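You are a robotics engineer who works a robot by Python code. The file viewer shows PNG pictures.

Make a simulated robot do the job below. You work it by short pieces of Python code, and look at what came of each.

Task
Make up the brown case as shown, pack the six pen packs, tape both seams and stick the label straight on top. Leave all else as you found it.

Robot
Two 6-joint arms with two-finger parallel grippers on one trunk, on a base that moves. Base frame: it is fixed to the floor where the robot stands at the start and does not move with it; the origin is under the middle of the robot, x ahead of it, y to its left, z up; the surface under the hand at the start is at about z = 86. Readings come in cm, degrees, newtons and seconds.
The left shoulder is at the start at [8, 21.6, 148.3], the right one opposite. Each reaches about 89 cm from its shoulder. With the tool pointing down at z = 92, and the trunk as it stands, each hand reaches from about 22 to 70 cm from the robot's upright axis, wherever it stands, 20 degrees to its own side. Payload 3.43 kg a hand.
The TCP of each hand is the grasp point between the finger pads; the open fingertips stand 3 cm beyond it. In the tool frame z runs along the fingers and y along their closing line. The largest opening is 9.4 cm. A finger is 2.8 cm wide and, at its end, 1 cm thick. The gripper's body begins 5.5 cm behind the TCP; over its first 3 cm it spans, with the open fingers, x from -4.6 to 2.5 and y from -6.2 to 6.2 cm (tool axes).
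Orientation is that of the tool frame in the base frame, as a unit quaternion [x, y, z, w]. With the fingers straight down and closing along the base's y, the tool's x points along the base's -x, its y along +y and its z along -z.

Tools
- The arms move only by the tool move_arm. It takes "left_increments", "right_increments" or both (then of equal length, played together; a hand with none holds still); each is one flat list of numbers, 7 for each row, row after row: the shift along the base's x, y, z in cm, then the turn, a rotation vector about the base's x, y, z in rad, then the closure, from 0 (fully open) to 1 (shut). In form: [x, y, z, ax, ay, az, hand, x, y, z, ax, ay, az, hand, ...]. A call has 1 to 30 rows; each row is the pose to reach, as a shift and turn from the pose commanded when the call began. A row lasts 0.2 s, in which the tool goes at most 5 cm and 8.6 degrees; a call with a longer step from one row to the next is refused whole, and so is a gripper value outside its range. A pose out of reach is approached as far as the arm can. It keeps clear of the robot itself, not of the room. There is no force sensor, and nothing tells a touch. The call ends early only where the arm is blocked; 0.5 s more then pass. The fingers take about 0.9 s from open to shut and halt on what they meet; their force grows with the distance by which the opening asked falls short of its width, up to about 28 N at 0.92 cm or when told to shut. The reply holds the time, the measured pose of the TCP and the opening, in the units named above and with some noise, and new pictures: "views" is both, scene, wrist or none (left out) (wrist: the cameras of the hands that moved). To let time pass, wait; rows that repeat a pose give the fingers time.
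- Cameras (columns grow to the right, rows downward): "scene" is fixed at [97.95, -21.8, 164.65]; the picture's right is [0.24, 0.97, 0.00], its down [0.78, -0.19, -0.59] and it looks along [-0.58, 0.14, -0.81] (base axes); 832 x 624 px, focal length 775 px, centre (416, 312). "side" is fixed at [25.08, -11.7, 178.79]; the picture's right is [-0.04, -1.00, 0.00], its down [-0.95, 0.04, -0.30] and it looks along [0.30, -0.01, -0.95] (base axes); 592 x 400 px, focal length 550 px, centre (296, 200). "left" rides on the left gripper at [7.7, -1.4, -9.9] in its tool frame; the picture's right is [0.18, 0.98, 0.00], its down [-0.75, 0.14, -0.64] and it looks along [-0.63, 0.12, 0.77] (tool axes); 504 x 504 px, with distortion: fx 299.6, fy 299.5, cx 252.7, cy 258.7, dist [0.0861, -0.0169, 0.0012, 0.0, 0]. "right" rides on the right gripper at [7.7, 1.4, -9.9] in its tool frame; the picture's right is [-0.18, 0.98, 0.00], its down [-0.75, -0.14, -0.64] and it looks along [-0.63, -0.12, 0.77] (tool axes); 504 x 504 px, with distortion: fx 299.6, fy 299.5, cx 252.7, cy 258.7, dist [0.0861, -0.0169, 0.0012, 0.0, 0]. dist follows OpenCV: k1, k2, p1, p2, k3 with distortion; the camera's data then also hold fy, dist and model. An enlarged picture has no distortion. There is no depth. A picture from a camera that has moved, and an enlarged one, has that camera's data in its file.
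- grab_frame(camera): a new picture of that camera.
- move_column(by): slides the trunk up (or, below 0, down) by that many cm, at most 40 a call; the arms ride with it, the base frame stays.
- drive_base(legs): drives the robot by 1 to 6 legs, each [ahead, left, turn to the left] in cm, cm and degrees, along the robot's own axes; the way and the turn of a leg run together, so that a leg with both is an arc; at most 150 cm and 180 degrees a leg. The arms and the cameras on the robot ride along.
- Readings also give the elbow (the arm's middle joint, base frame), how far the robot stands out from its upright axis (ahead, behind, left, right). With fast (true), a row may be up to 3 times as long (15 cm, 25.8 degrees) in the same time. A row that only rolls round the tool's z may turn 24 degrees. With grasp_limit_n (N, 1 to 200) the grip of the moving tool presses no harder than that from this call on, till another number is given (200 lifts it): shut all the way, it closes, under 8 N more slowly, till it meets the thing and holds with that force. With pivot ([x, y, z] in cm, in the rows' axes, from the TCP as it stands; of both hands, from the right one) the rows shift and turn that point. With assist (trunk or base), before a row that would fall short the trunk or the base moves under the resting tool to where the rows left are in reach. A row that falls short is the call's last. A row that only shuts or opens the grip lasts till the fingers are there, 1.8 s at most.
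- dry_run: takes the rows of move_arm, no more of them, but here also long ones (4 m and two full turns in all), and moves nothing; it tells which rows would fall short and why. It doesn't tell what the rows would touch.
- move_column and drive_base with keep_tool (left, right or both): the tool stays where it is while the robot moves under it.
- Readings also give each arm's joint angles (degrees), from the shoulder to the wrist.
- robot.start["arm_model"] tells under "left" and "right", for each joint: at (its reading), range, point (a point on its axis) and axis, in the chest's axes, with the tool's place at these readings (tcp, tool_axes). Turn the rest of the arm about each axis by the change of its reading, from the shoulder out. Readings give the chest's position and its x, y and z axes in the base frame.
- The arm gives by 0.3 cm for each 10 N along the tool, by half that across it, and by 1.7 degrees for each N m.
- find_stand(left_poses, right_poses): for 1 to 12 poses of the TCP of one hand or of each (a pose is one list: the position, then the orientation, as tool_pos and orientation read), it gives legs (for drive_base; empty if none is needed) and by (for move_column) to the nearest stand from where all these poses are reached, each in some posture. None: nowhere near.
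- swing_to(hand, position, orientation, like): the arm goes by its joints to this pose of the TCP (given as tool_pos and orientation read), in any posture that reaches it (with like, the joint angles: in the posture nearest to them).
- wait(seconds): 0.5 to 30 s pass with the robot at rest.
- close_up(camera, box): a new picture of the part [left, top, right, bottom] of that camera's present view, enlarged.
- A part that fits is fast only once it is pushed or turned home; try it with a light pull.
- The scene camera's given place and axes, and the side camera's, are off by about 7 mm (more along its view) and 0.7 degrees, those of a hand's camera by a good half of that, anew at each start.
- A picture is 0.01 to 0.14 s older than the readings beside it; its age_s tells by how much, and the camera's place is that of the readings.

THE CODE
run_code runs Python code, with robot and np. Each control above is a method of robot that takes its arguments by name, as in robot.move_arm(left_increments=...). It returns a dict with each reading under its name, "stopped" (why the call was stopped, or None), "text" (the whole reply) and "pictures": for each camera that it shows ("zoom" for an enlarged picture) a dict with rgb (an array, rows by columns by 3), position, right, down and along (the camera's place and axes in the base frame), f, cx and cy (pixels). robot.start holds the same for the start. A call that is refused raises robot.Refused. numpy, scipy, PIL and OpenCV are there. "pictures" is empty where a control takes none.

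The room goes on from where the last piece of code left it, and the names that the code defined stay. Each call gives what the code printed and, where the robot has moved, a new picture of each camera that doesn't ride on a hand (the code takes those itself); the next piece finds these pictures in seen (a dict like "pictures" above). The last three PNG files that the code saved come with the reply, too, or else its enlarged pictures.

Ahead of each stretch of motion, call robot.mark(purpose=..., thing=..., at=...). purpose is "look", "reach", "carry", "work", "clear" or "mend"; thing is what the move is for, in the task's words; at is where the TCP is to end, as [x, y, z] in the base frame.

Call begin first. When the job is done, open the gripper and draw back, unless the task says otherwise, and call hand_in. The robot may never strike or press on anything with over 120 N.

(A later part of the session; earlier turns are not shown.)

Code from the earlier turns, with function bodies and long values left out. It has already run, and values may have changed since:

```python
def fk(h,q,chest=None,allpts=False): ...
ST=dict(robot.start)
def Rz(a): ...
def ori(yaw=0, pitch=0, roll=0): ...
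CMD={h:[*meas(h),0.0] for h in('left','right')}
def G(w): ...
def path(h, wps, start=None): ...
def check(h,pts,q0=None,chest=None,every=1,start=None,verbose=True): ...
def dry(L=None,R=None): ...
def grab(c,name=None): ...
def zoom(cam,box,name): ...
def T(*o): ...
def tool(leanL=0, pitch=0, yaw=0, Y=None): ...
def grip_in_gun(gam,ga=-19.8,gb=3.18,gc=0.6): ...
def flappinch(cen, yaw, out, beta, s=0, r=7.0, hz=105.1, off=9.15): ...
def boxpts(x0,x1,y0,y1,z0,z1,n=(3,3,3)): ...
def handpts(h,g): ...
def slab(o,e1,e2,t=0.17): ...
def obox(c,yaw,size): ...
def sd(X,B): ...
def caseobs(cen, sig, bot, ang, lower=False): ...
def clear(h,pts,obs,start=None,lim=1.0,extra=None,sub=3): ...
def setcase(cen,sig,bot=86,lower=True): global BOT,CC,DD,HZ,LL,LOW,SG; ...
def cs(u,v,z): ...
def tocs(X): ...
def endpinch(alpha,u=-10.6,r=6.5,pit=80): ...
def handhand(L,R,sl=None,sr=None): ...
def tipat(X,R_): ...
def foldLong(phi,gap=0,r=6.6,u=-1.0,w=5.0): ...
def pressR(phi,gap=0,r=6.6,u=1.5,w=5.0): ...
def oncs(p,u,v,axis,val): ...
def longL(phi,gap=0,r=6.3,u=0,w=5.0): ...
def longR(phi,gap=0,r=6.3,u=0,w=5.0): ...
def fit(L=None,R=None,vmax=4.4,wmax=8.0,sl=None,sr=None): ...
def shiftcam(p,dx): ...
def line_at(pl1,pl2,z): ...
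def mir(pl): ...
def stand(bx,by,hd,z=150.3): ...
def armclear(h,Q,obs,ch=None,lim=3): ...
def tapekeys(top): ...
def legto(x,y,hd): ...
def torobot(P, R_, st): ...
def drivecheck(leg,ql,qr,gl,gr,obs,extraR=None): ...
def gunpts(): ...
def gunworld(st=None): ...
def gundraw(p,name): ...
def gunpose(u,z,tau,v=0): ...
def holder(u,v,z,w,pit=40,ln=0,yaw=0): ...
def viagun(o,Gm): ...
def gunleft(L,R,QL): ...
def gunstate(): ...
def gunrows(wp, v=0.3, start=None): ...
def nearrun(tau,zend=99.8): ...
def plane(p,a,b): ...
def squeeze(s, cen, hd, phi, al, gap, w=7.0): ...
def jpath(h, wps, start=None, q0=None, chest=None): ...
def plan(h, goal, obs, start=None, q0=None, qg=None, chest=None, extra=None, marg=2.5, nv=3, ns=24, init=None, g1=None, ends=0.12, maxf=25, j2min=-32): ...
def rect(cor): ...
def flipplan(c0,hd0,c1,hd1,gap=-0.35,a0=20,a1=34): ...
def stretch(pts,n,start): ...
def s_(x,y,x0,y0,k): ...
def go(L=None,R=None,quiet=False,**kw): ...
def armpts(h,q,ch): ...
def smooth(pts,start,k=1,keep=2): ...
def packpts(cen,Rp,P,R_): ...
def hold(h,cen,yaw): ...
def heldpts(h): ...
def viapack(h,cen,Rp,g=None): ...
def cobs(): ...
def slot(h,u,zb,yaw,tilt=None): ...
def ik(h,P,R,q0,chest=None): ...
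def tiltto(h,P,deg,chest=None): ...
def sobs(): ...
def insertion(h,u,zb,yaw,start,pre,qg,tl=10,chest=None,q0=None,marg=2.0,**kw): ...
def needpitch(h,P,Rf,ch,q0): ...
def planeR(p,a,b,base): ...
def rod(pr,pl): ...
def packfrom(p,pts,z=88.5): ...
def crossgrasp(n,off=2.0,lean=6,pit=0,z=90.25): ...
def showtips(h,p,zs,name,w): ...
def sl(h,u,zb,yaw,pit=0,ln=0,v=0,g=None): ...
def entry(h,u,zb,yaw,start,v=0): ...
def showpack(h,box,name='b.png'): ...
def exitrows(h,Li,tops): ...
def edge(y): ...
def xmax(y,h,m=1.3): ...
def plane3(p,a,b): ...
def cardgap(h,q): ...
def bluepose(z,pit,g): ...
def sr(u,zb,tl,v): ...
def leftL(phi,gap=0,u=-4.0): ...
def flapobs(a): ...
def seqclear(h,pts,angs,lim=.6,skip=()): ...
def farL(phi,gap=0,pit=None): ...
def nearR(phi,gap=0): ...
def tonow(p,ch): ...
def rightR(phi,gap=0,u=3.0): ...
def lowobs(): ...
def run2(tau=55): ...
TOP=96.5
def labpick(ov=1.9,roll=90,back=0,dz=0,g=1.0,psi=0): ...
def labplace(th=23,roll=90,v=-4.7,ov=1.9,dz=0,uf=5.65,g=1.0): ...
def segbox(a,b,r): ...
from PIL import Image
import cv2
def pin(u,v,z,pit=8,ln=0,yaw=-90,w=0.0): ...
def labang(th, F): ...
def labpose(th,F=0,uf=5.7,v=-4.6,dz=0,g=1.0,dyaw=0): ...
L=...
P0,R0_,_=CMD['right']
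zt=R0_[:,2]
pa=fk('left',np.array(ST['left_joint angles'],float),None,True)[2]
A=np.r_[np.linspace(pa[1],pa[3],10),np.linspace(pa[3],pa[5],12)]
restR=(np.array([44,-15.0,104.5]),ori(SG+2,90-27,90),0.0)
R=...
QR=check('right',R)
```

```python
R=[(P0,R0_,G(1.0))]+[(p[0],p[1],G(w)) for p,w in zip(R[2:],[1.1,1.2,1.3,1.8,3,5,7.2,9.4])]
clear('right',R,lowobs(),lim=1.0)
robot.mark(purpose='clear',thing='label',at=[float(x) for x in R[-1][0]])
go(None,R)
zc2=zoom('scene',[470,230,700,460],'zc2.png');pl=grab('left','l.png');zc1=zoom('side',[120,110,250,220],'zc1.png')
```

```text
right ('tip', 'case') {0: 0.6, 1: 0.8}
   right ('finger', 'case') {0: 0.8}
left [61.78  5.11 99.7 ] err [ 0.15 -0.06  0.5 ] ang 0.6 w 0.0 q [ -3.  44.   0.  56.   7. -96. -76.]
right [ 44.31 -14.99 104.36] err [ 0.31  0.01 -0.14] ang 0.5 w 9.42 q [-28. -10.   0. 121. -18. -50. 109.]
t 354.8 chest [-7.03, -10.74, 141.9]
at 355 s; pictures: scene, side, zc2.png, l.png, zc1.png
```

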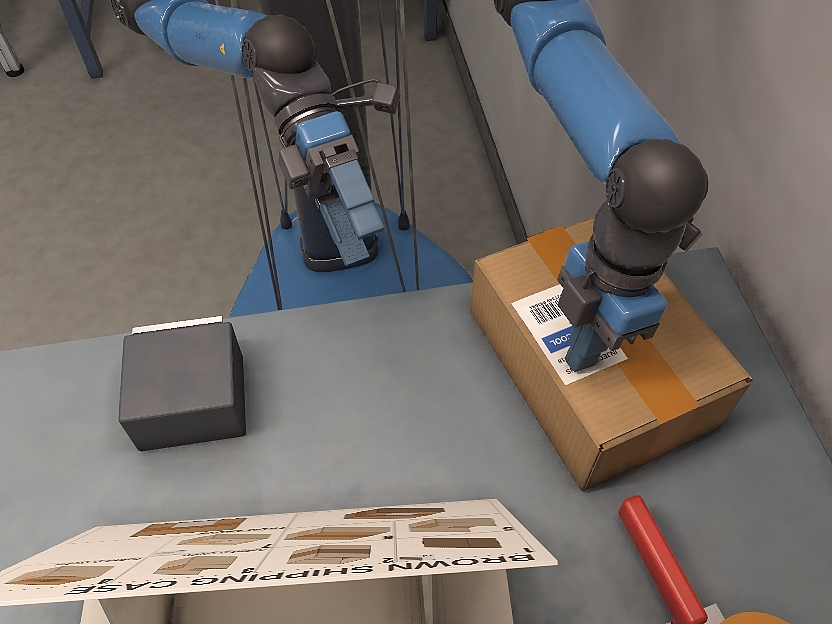

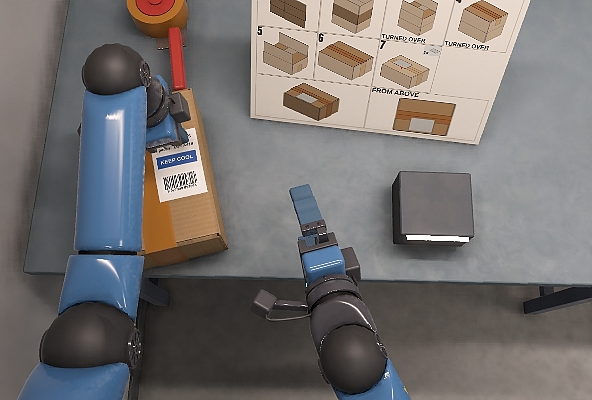

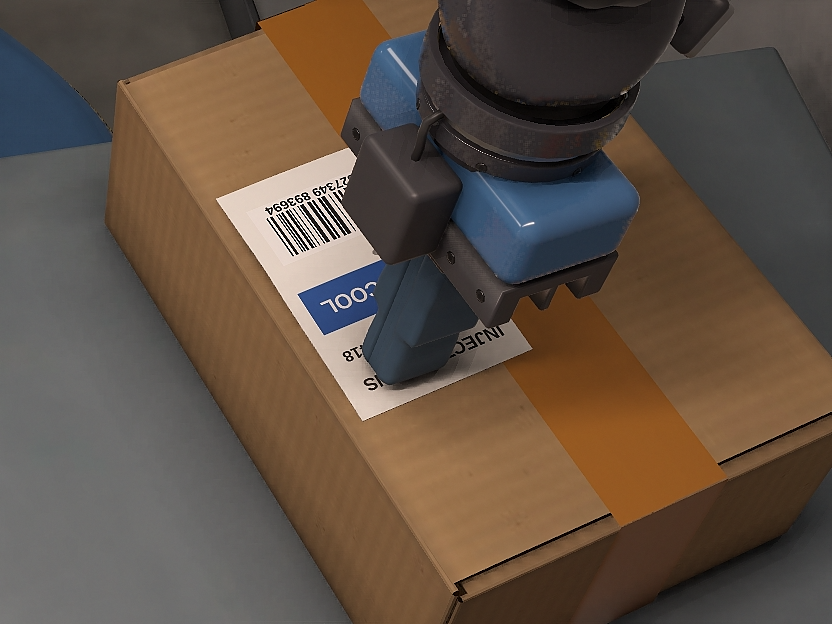

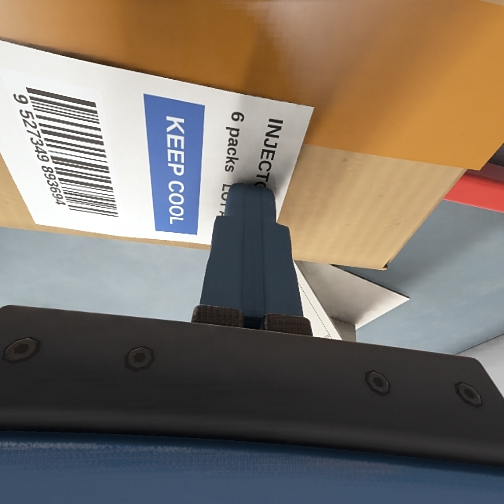

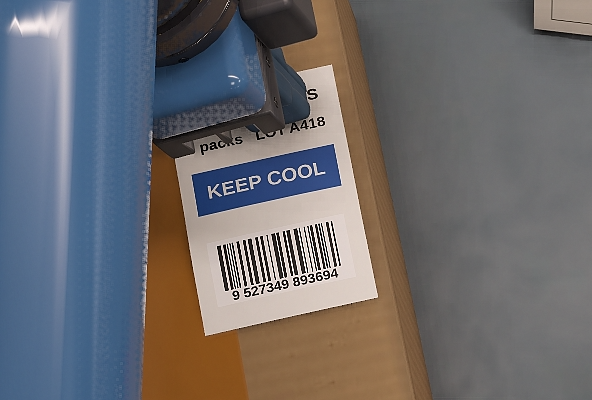

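```python
def dab(u0,u1,v=-4.7):
    return [pin(u0-.3,v,TOP+1.0,2,6),pin((u0+u1)/2,v,TOP+1.4,2,5),pin(u1+.1,v,TOP+.8,2,5),pin(u1,v,TOP-.45,2,5),pin(u1,v,TOP-.5,2,5),pin(u1,v,TOP-.5,2,5),pin(u1,v,TOP-.5,2,5)]
L=dab(3.8,-.1)+dab(-.1,-4.0)
L[0]=pin(3.7,-4.6,TOP+1.0,2,8);L[7]=pin(-.2,-4.7,TOP+1.0,2,5)
check('left',L);dry(L);handhand(L[-1:],[CMD['right']])
robot.mark(purpose='work',thing='press the label on',at=[float(x) for x in L[-1][0]])
go(L)
zc2=zoom('scene',[470,230,700,460],'zc2.png');pl=grab('left','l.png')
```

```text
left n 14 step 1.9 3.0 bad [] 
  min [  -6.   30.    0.   58.    4. -108.  -75.] max [ -3.  44.   0.  81.   7. -98. -72.] end [  -6.   30.    0.   80.    4. -106.  -72.]
every row is in reach
   hand-hand [12.4]
left [53.94  3.24 99.56] err [-0.07 -0.24  0.46] ang 0.3 w 0.0 q [  -6.   30.    0.   81.    4. -107.  -72.]
right [ 44.3  -15.01 104.34] err [ 0.3  -0.01 -0.16] ang 0.4 w 9.42 q [-28. -10.   0. 121. -18. -50. 109.]
t 357.7 chest [-7.03, -10.76, 141.9]
at 358 s; pictures: scene, side, zc2.png, l.png
```

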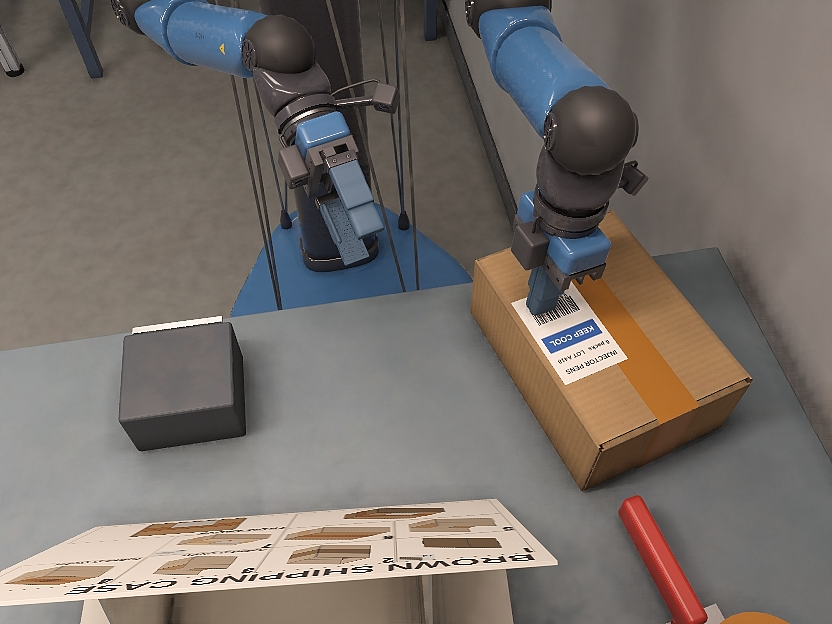

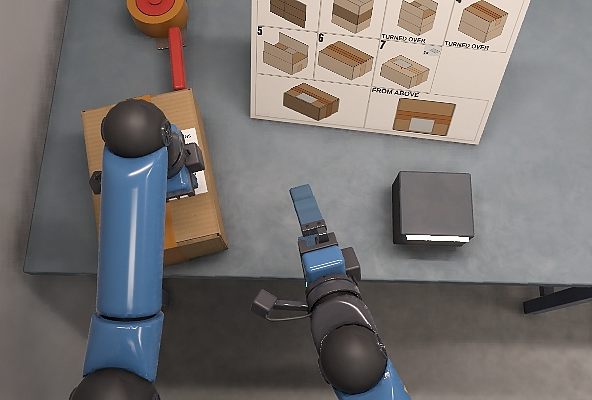

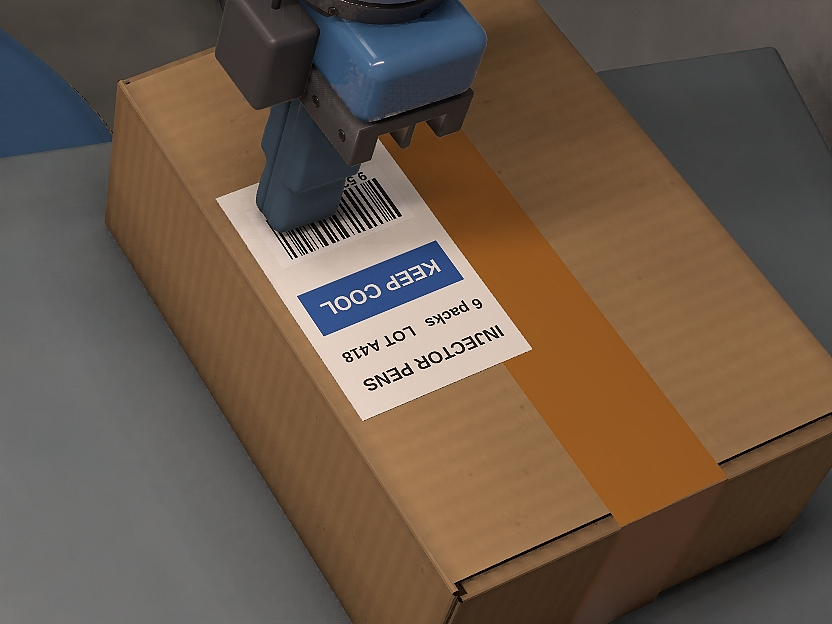

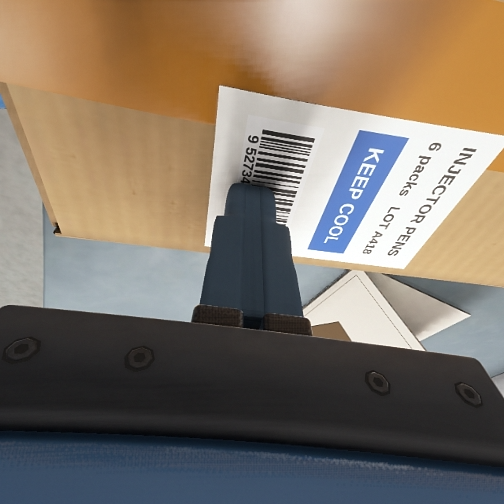

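```python
L=[pin(-4.0,-4.7,TOP+1.0,2,5),pin(-4.6,-4.0,TOP+3.5,4,5,w=.5)]
robot.mark(purpose='clear',thing='label',at=[float(x) for x in L[-1][0]])
go(L)
zc2=zoom('scene',[495,275,645,395],'zc2.png');pl=grab('left','l.png');pr=grab('right','r.png')
```

```text
left [ 53.7    4.14 103.18] err [0.14 0.03 0.06] ang 0.3 w 0.38 q [  -6.   30.    0.   87.    4. -112.  -72.]
right [ 44.21 -14.95 104.45] err [ 0.21  0.05 -0.05] ang 0.4 w 9.42 q [-28. -10.   0. 121. -18. -50. 109.]
t 359.0 chest [-6.84, -10.82, 141.87]
at 359 s; pictures: scene, side, zc2.png, l.png, r.png
```

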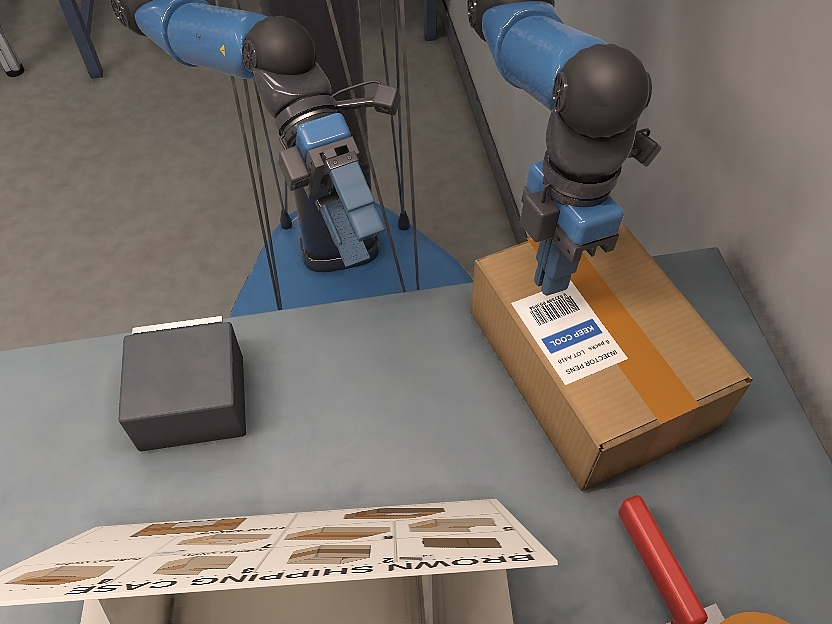

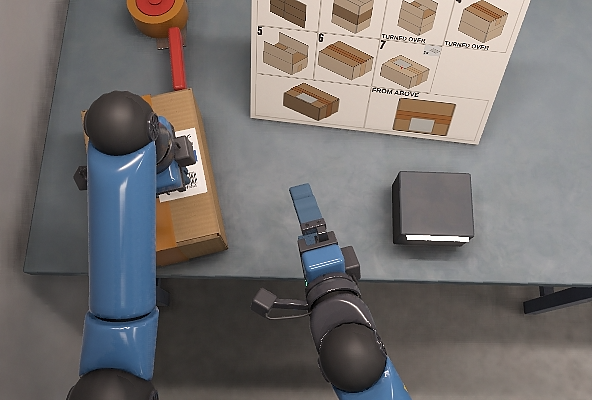

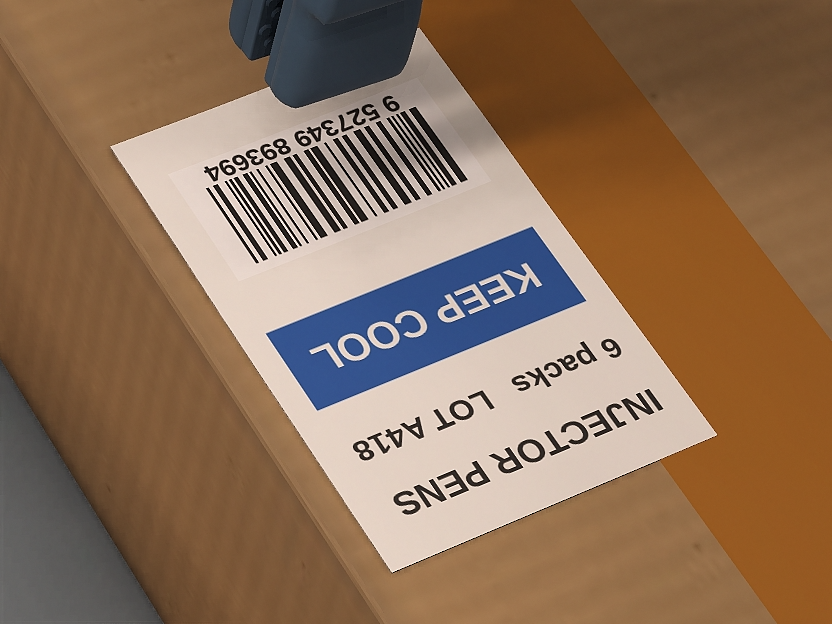

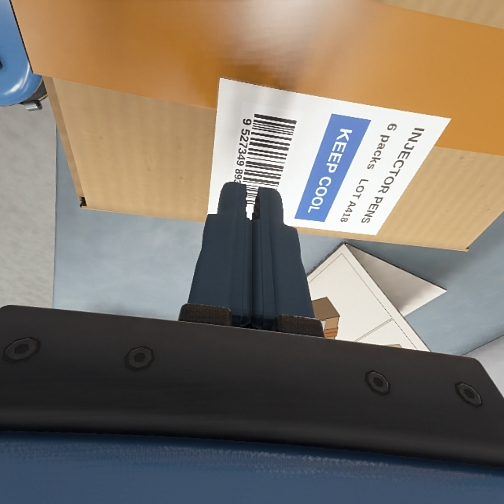

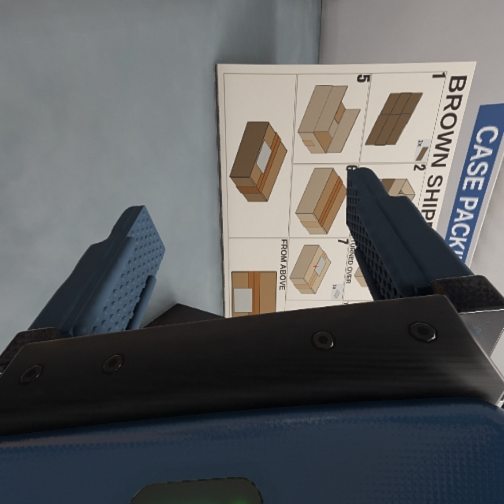

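```python
ref=zoom('scene',[470,230,770,500],'ref.png')
L=[pin(-4.3,-4.7,TOP+1.0,3,5),pin(-4.2,-4.7,TOP-.12,3,5),pin(-4.0,-4.7,TOP-.12,3,5),pin(-3.4,-4.7,TOP-.12,3,5),pin(-2.8,-4.7,TOP-.12,3,5)]
check('left',L)
robot.mark(purpose='work',thing='rub the label to check that it sticks',at=[float(x) for x in L[-1][0]])
go(L)
now=zoom('scene',[470,230,770,500],'now.png')
Image.fromarray(np.clip(128+(now['rgb'].astype(int)-ref['rgb'].astype(int))*2,0,255).astype('uint8')).save('diff.png')
```

```text
left n 5 step 2.6 1.0 bad [] 
  min [  -7.   29.    0.   79.    4. -109.  -72.] max [  -6.   31.    0.   84.    4. -105.  -72.] end [  -6.   31.    0.   79.    4. -105.  -72.]
left [55.4   3.58 99.7 ] err [ 0.26 -0.11  0.22] ang 0.3 w 0.01 q [  -6.   32.    0.   78.    4. -105.  -72.]
right [ 44.12 -15.12 104.36] err [ 0.12 -0.12 -0.14] ang 0.4 w 9.42 q [-28. -10.   0. 121. -18. -50. 109.]
t 360.5 chest [-6.96, -10.83, 141.79]
at 360 s; pictures: scene, side, ref.png, now.png, diff.png
```

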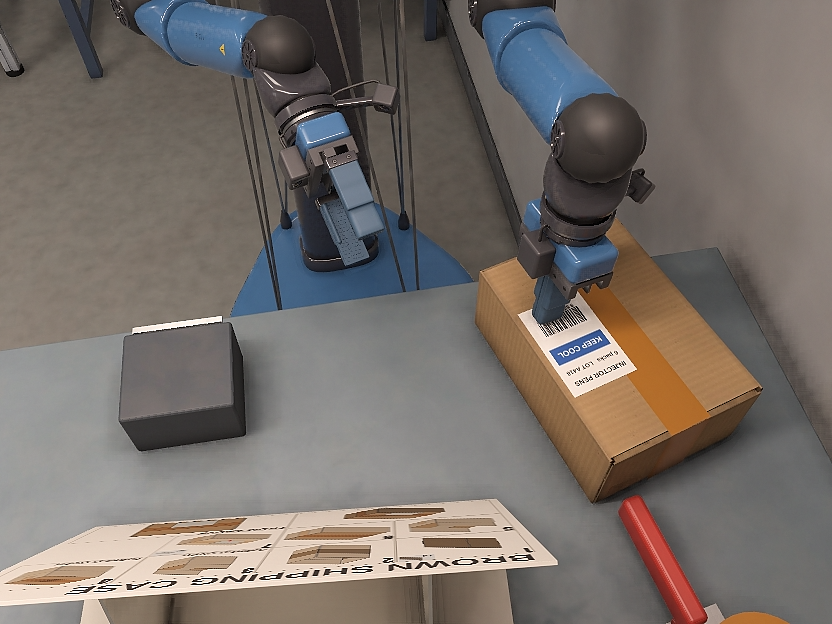

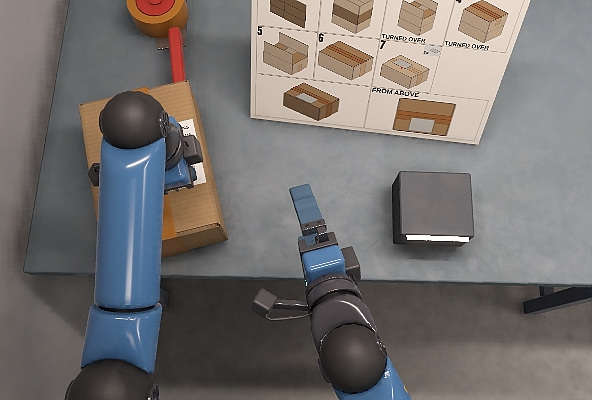

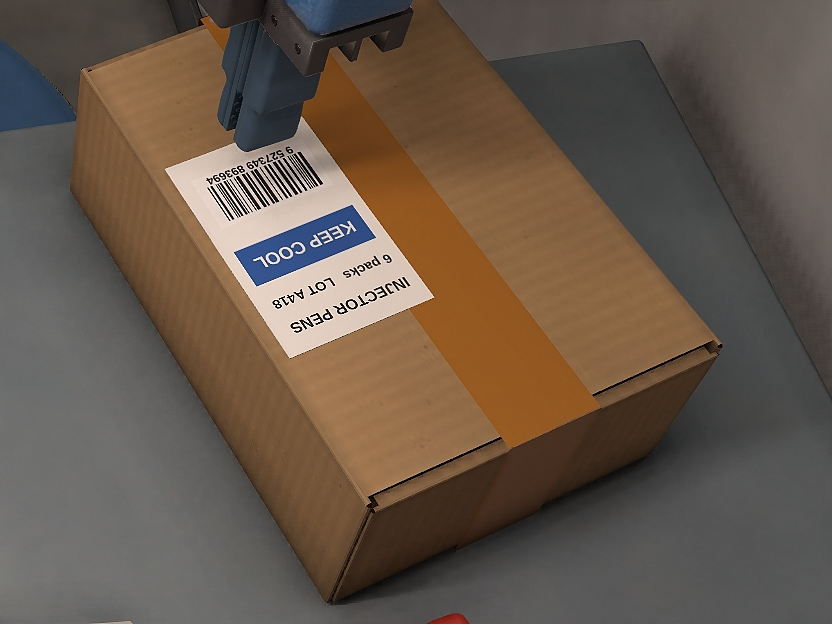

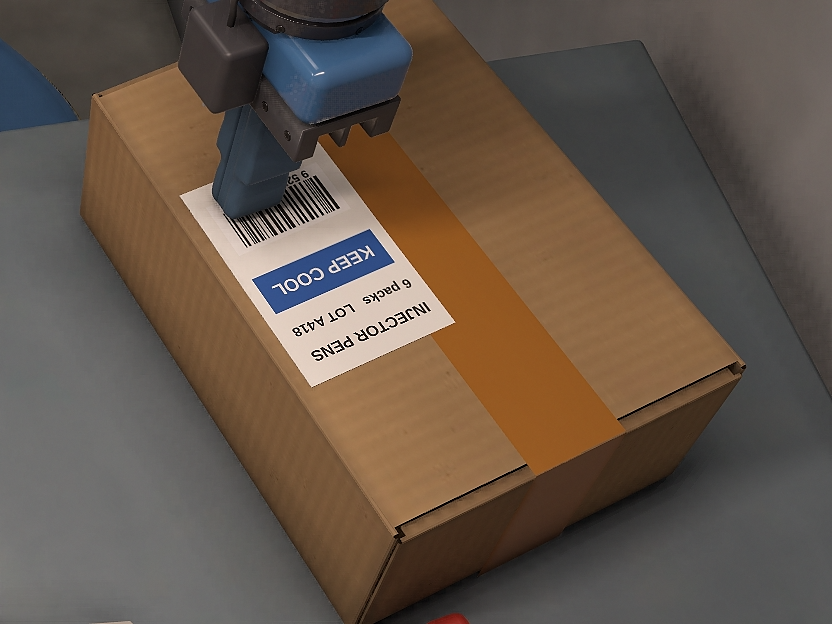

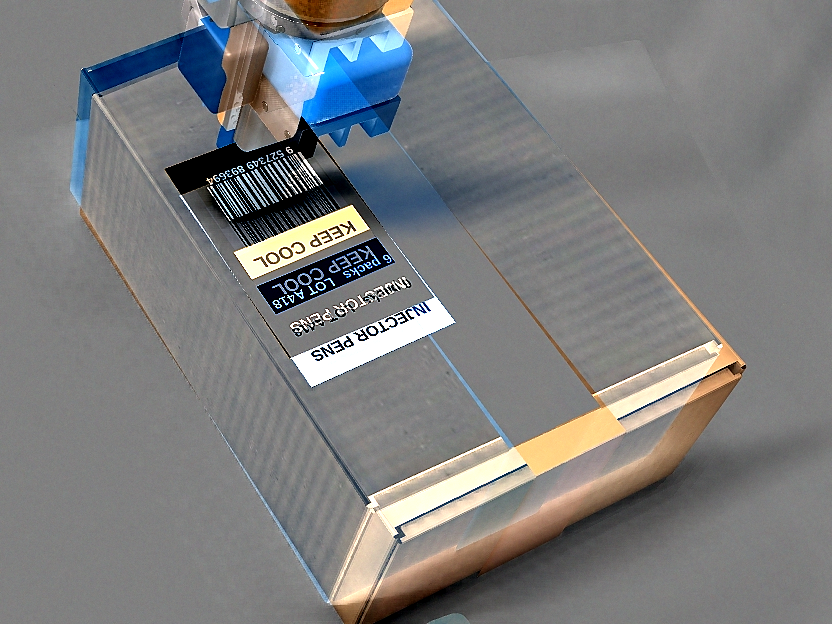

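```python
restL=(np.array([41,17,110.]),tool(5,35,-70,Y=5),0.0)
L=path('left',[(*pin(-3.0,-4.6,TOP+2.2,4,5)[:2],1.0,1),(np.array([51,6.5,106.]),tool(5,15,-85,Y=9),.75,2),(*restL,5)])
QL=check('left',L);dry(L);clear('left',L,lowobs(),lim=1.5);handhand(L,[CMD['right']]);armclear('left',QL,lowobs())
```

```text
left n 8 step 3.5 5.6 bad [] 
  min [  -6.    2.    0.   83.    2. -111.  -75.] max [  14.   31.    0.  136.   10. -103.  -71.] end [  14.    2.    0.  136.   10. -103.  -75.]
every row is in reach
   left ('tip', 'case') {0: 0.5}
   hand-hand [12.7 13.  13.8 13.9 14.6 15.8 17.3 19.4]
   arm left clear
at 360 s; pictures: scene, side
```

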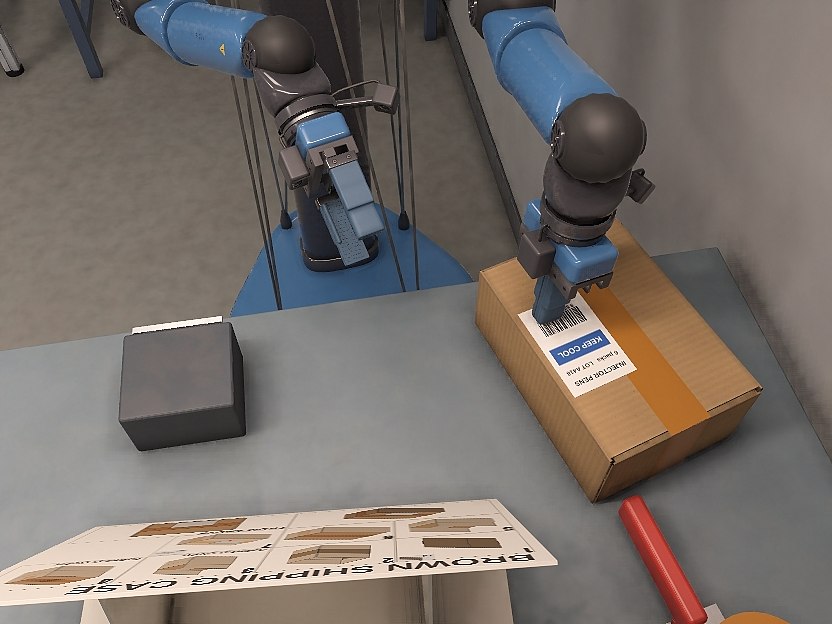

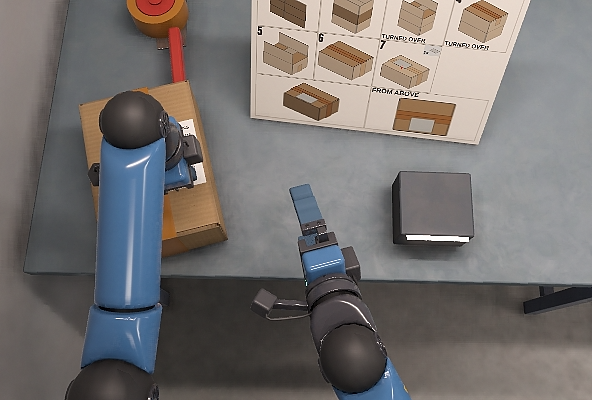

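```python
restL=(np.array([38.5,16,110.]),tool(5,35,-70,Y=5),0.0)
L=path('left',[(*pin(-3.0,-4.6,TOP+2.2,4,5)[:2],1.0,1),(np.array([51,6.5,106.]),tool(5,15,-85,Y=9),.75,2),(*restL,5)])
check('left',L);dry(L)
robot.mark(purpose='clear',thing='brown case',at=[float(x) for x in L[-1][0]])
go(L)
f1=zoom('side',[60,60,260,280],'f1.png');f2=zoom('scene',[455,200,785,520],'f2.png')
s0=robot.start['pictures']
Image.fromarray(np.vstack([np.hstack([s0['side']['rgb'],grab('side','t.png')['rgb']]),np.hstack([cv2.resize(s0['scene']['rgb'],(592,444)),cv2.resize(grab('scene','t.png')['rgb'],(592,444))])])).save('cmp.png')
Image.fromarray(f1['rgb']).save('f1.png');Image.fromarray(f2['rgb']).save('f2.png');Image.open('cmp.png').save('cmp2.png')
```

```text
left n 8 step 3.6 5.6 bad [] 
  min [  -6.   -2.    0.   83.    2. -111.  -74.] max [  13.   31.    0.  140.   10. -104.  -71.] end [  13.   -2.    0.  140.   10. -104.  -74.]
every row is in reach
left [ 38.61  15.99 110.02] err [ 0.11 -0.01  0.02] ang 0.2 w 9.39 q [  13.   -2.    0.  140.   10. -104.  -75.]
right [ 44.3  -15.19 104.22] err [ 0.3  -0.19 -0.28] ang 0.4 w 9.42 q [-28. -10.   0. 121. -18. -50. 109.]
t 362.6 chest [-6.77, -10.86, 141.91]
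at 363 s; pictures: scene, side, f1.png, f2.png, cmp2.png
```

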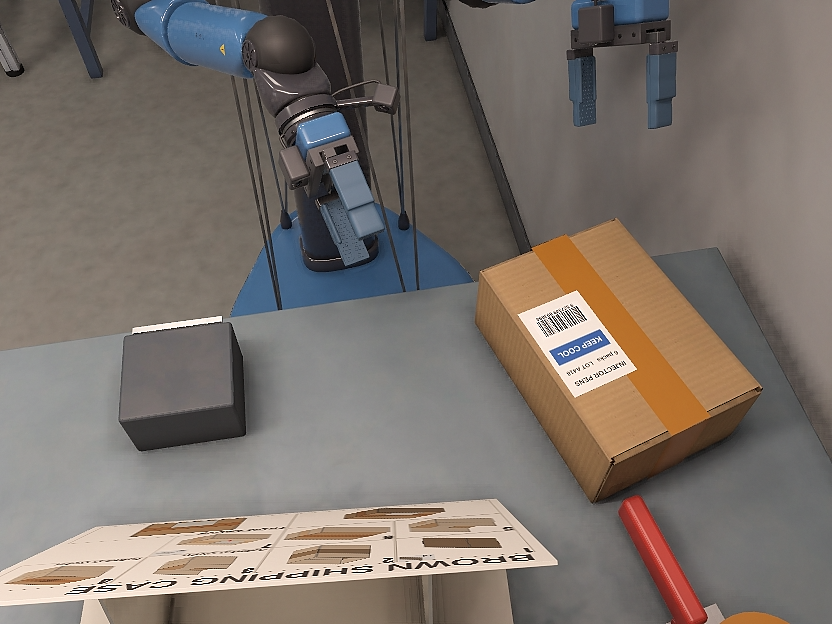

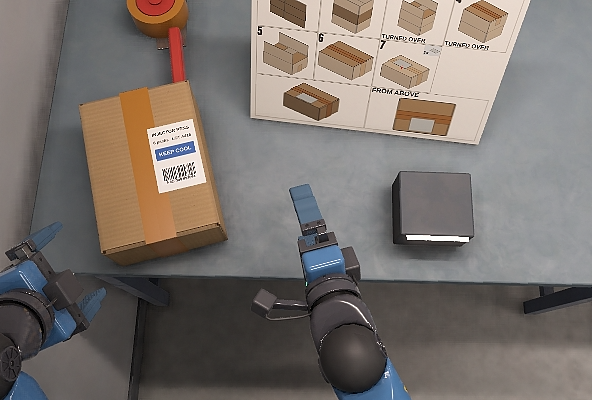

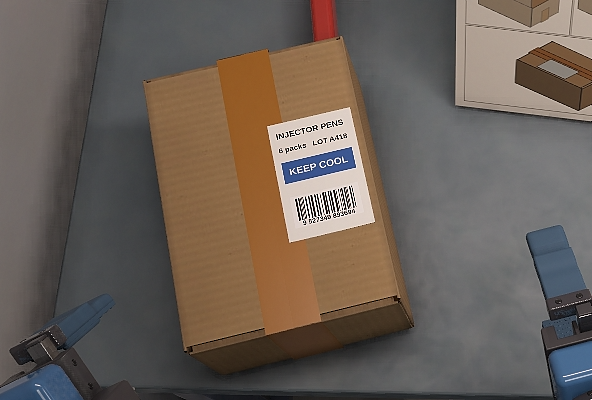

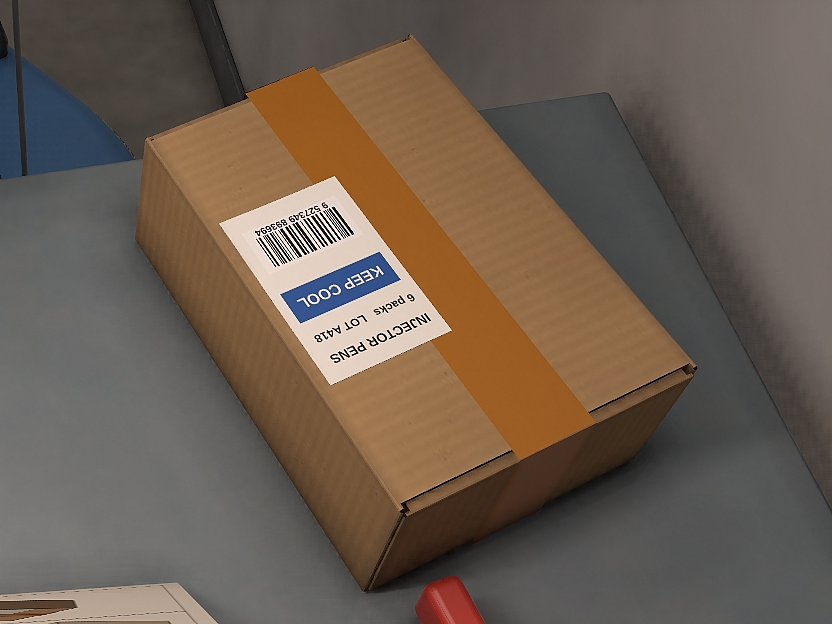

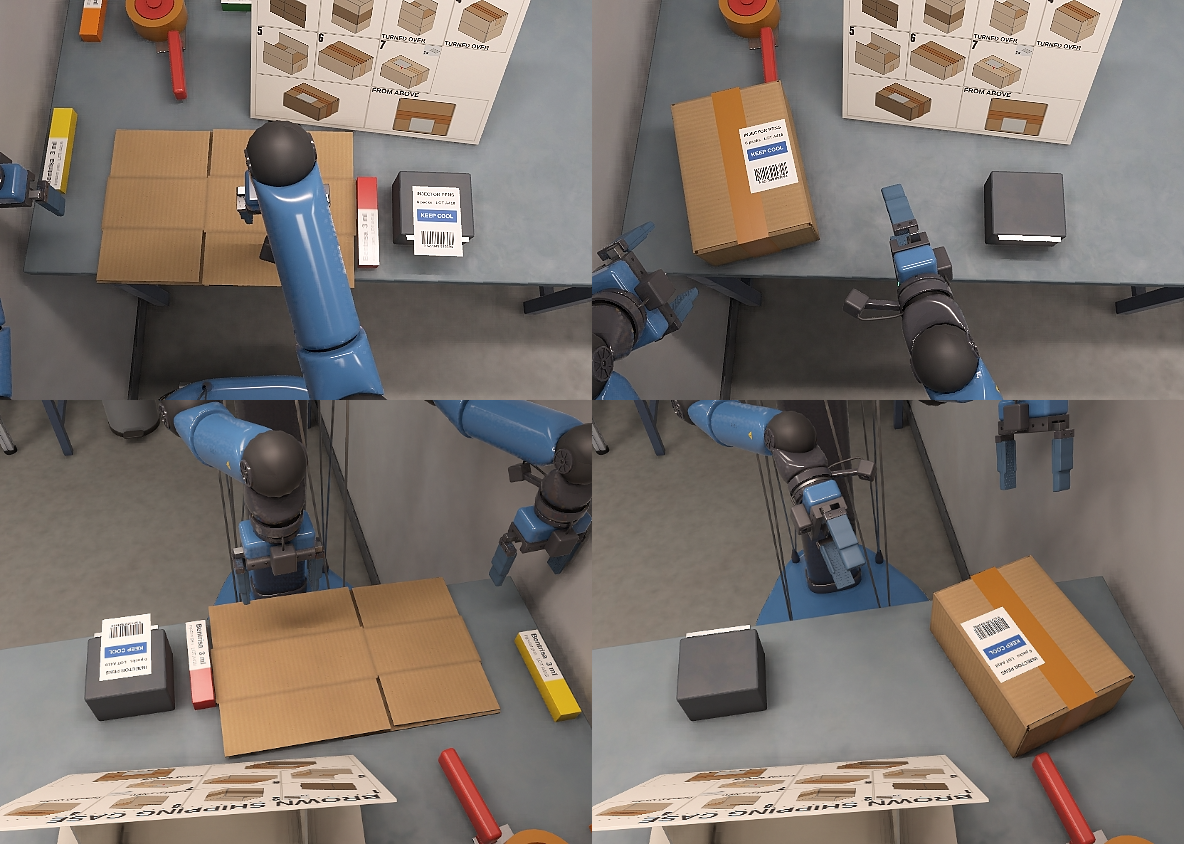

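```python
C={k:T((f1,*a),(f2,*b))[0] for k,(a,b) in {'FL':((144,82),(696,367)),'FR':((342,37),(400,506)),'NR':((400,298),(147,138)),'NL':((184,350),(411,35))}.items()}
Lb={k:T((f1,*a),(f2,*b))[0] for k,(a,b) in {'FL':((268,126),(452,330)),'FR':((350,107),(331,384)),'NR':((375,222),(220,223)),'NL':((290,242),(335,176))}.items()}
def ax(D):d=D['FL']+D['FR']-D['NL']-D['NR'];return np.degrees(np.arctan2(d[1],d[0])),sum(D.values())/4
(a1,c1),(a2,c2)=ax(C),ax(Lb);print('case',round(a1,2),c1,'label',round(a2,2),Rz(-a1)@(c2-c1),[round(float(v[2]),2) for v in Lb.values()])
```

```text
case 11.9 [58.43 10.13 96.34] label 11.77 [-0.03 -4.8   0.16] [96.51, 96.54, 96.45, 96.48]
at 363 s; pictures: none, as the robot has not moved
```

Request:
hand_in()

```text
Handed in.
```

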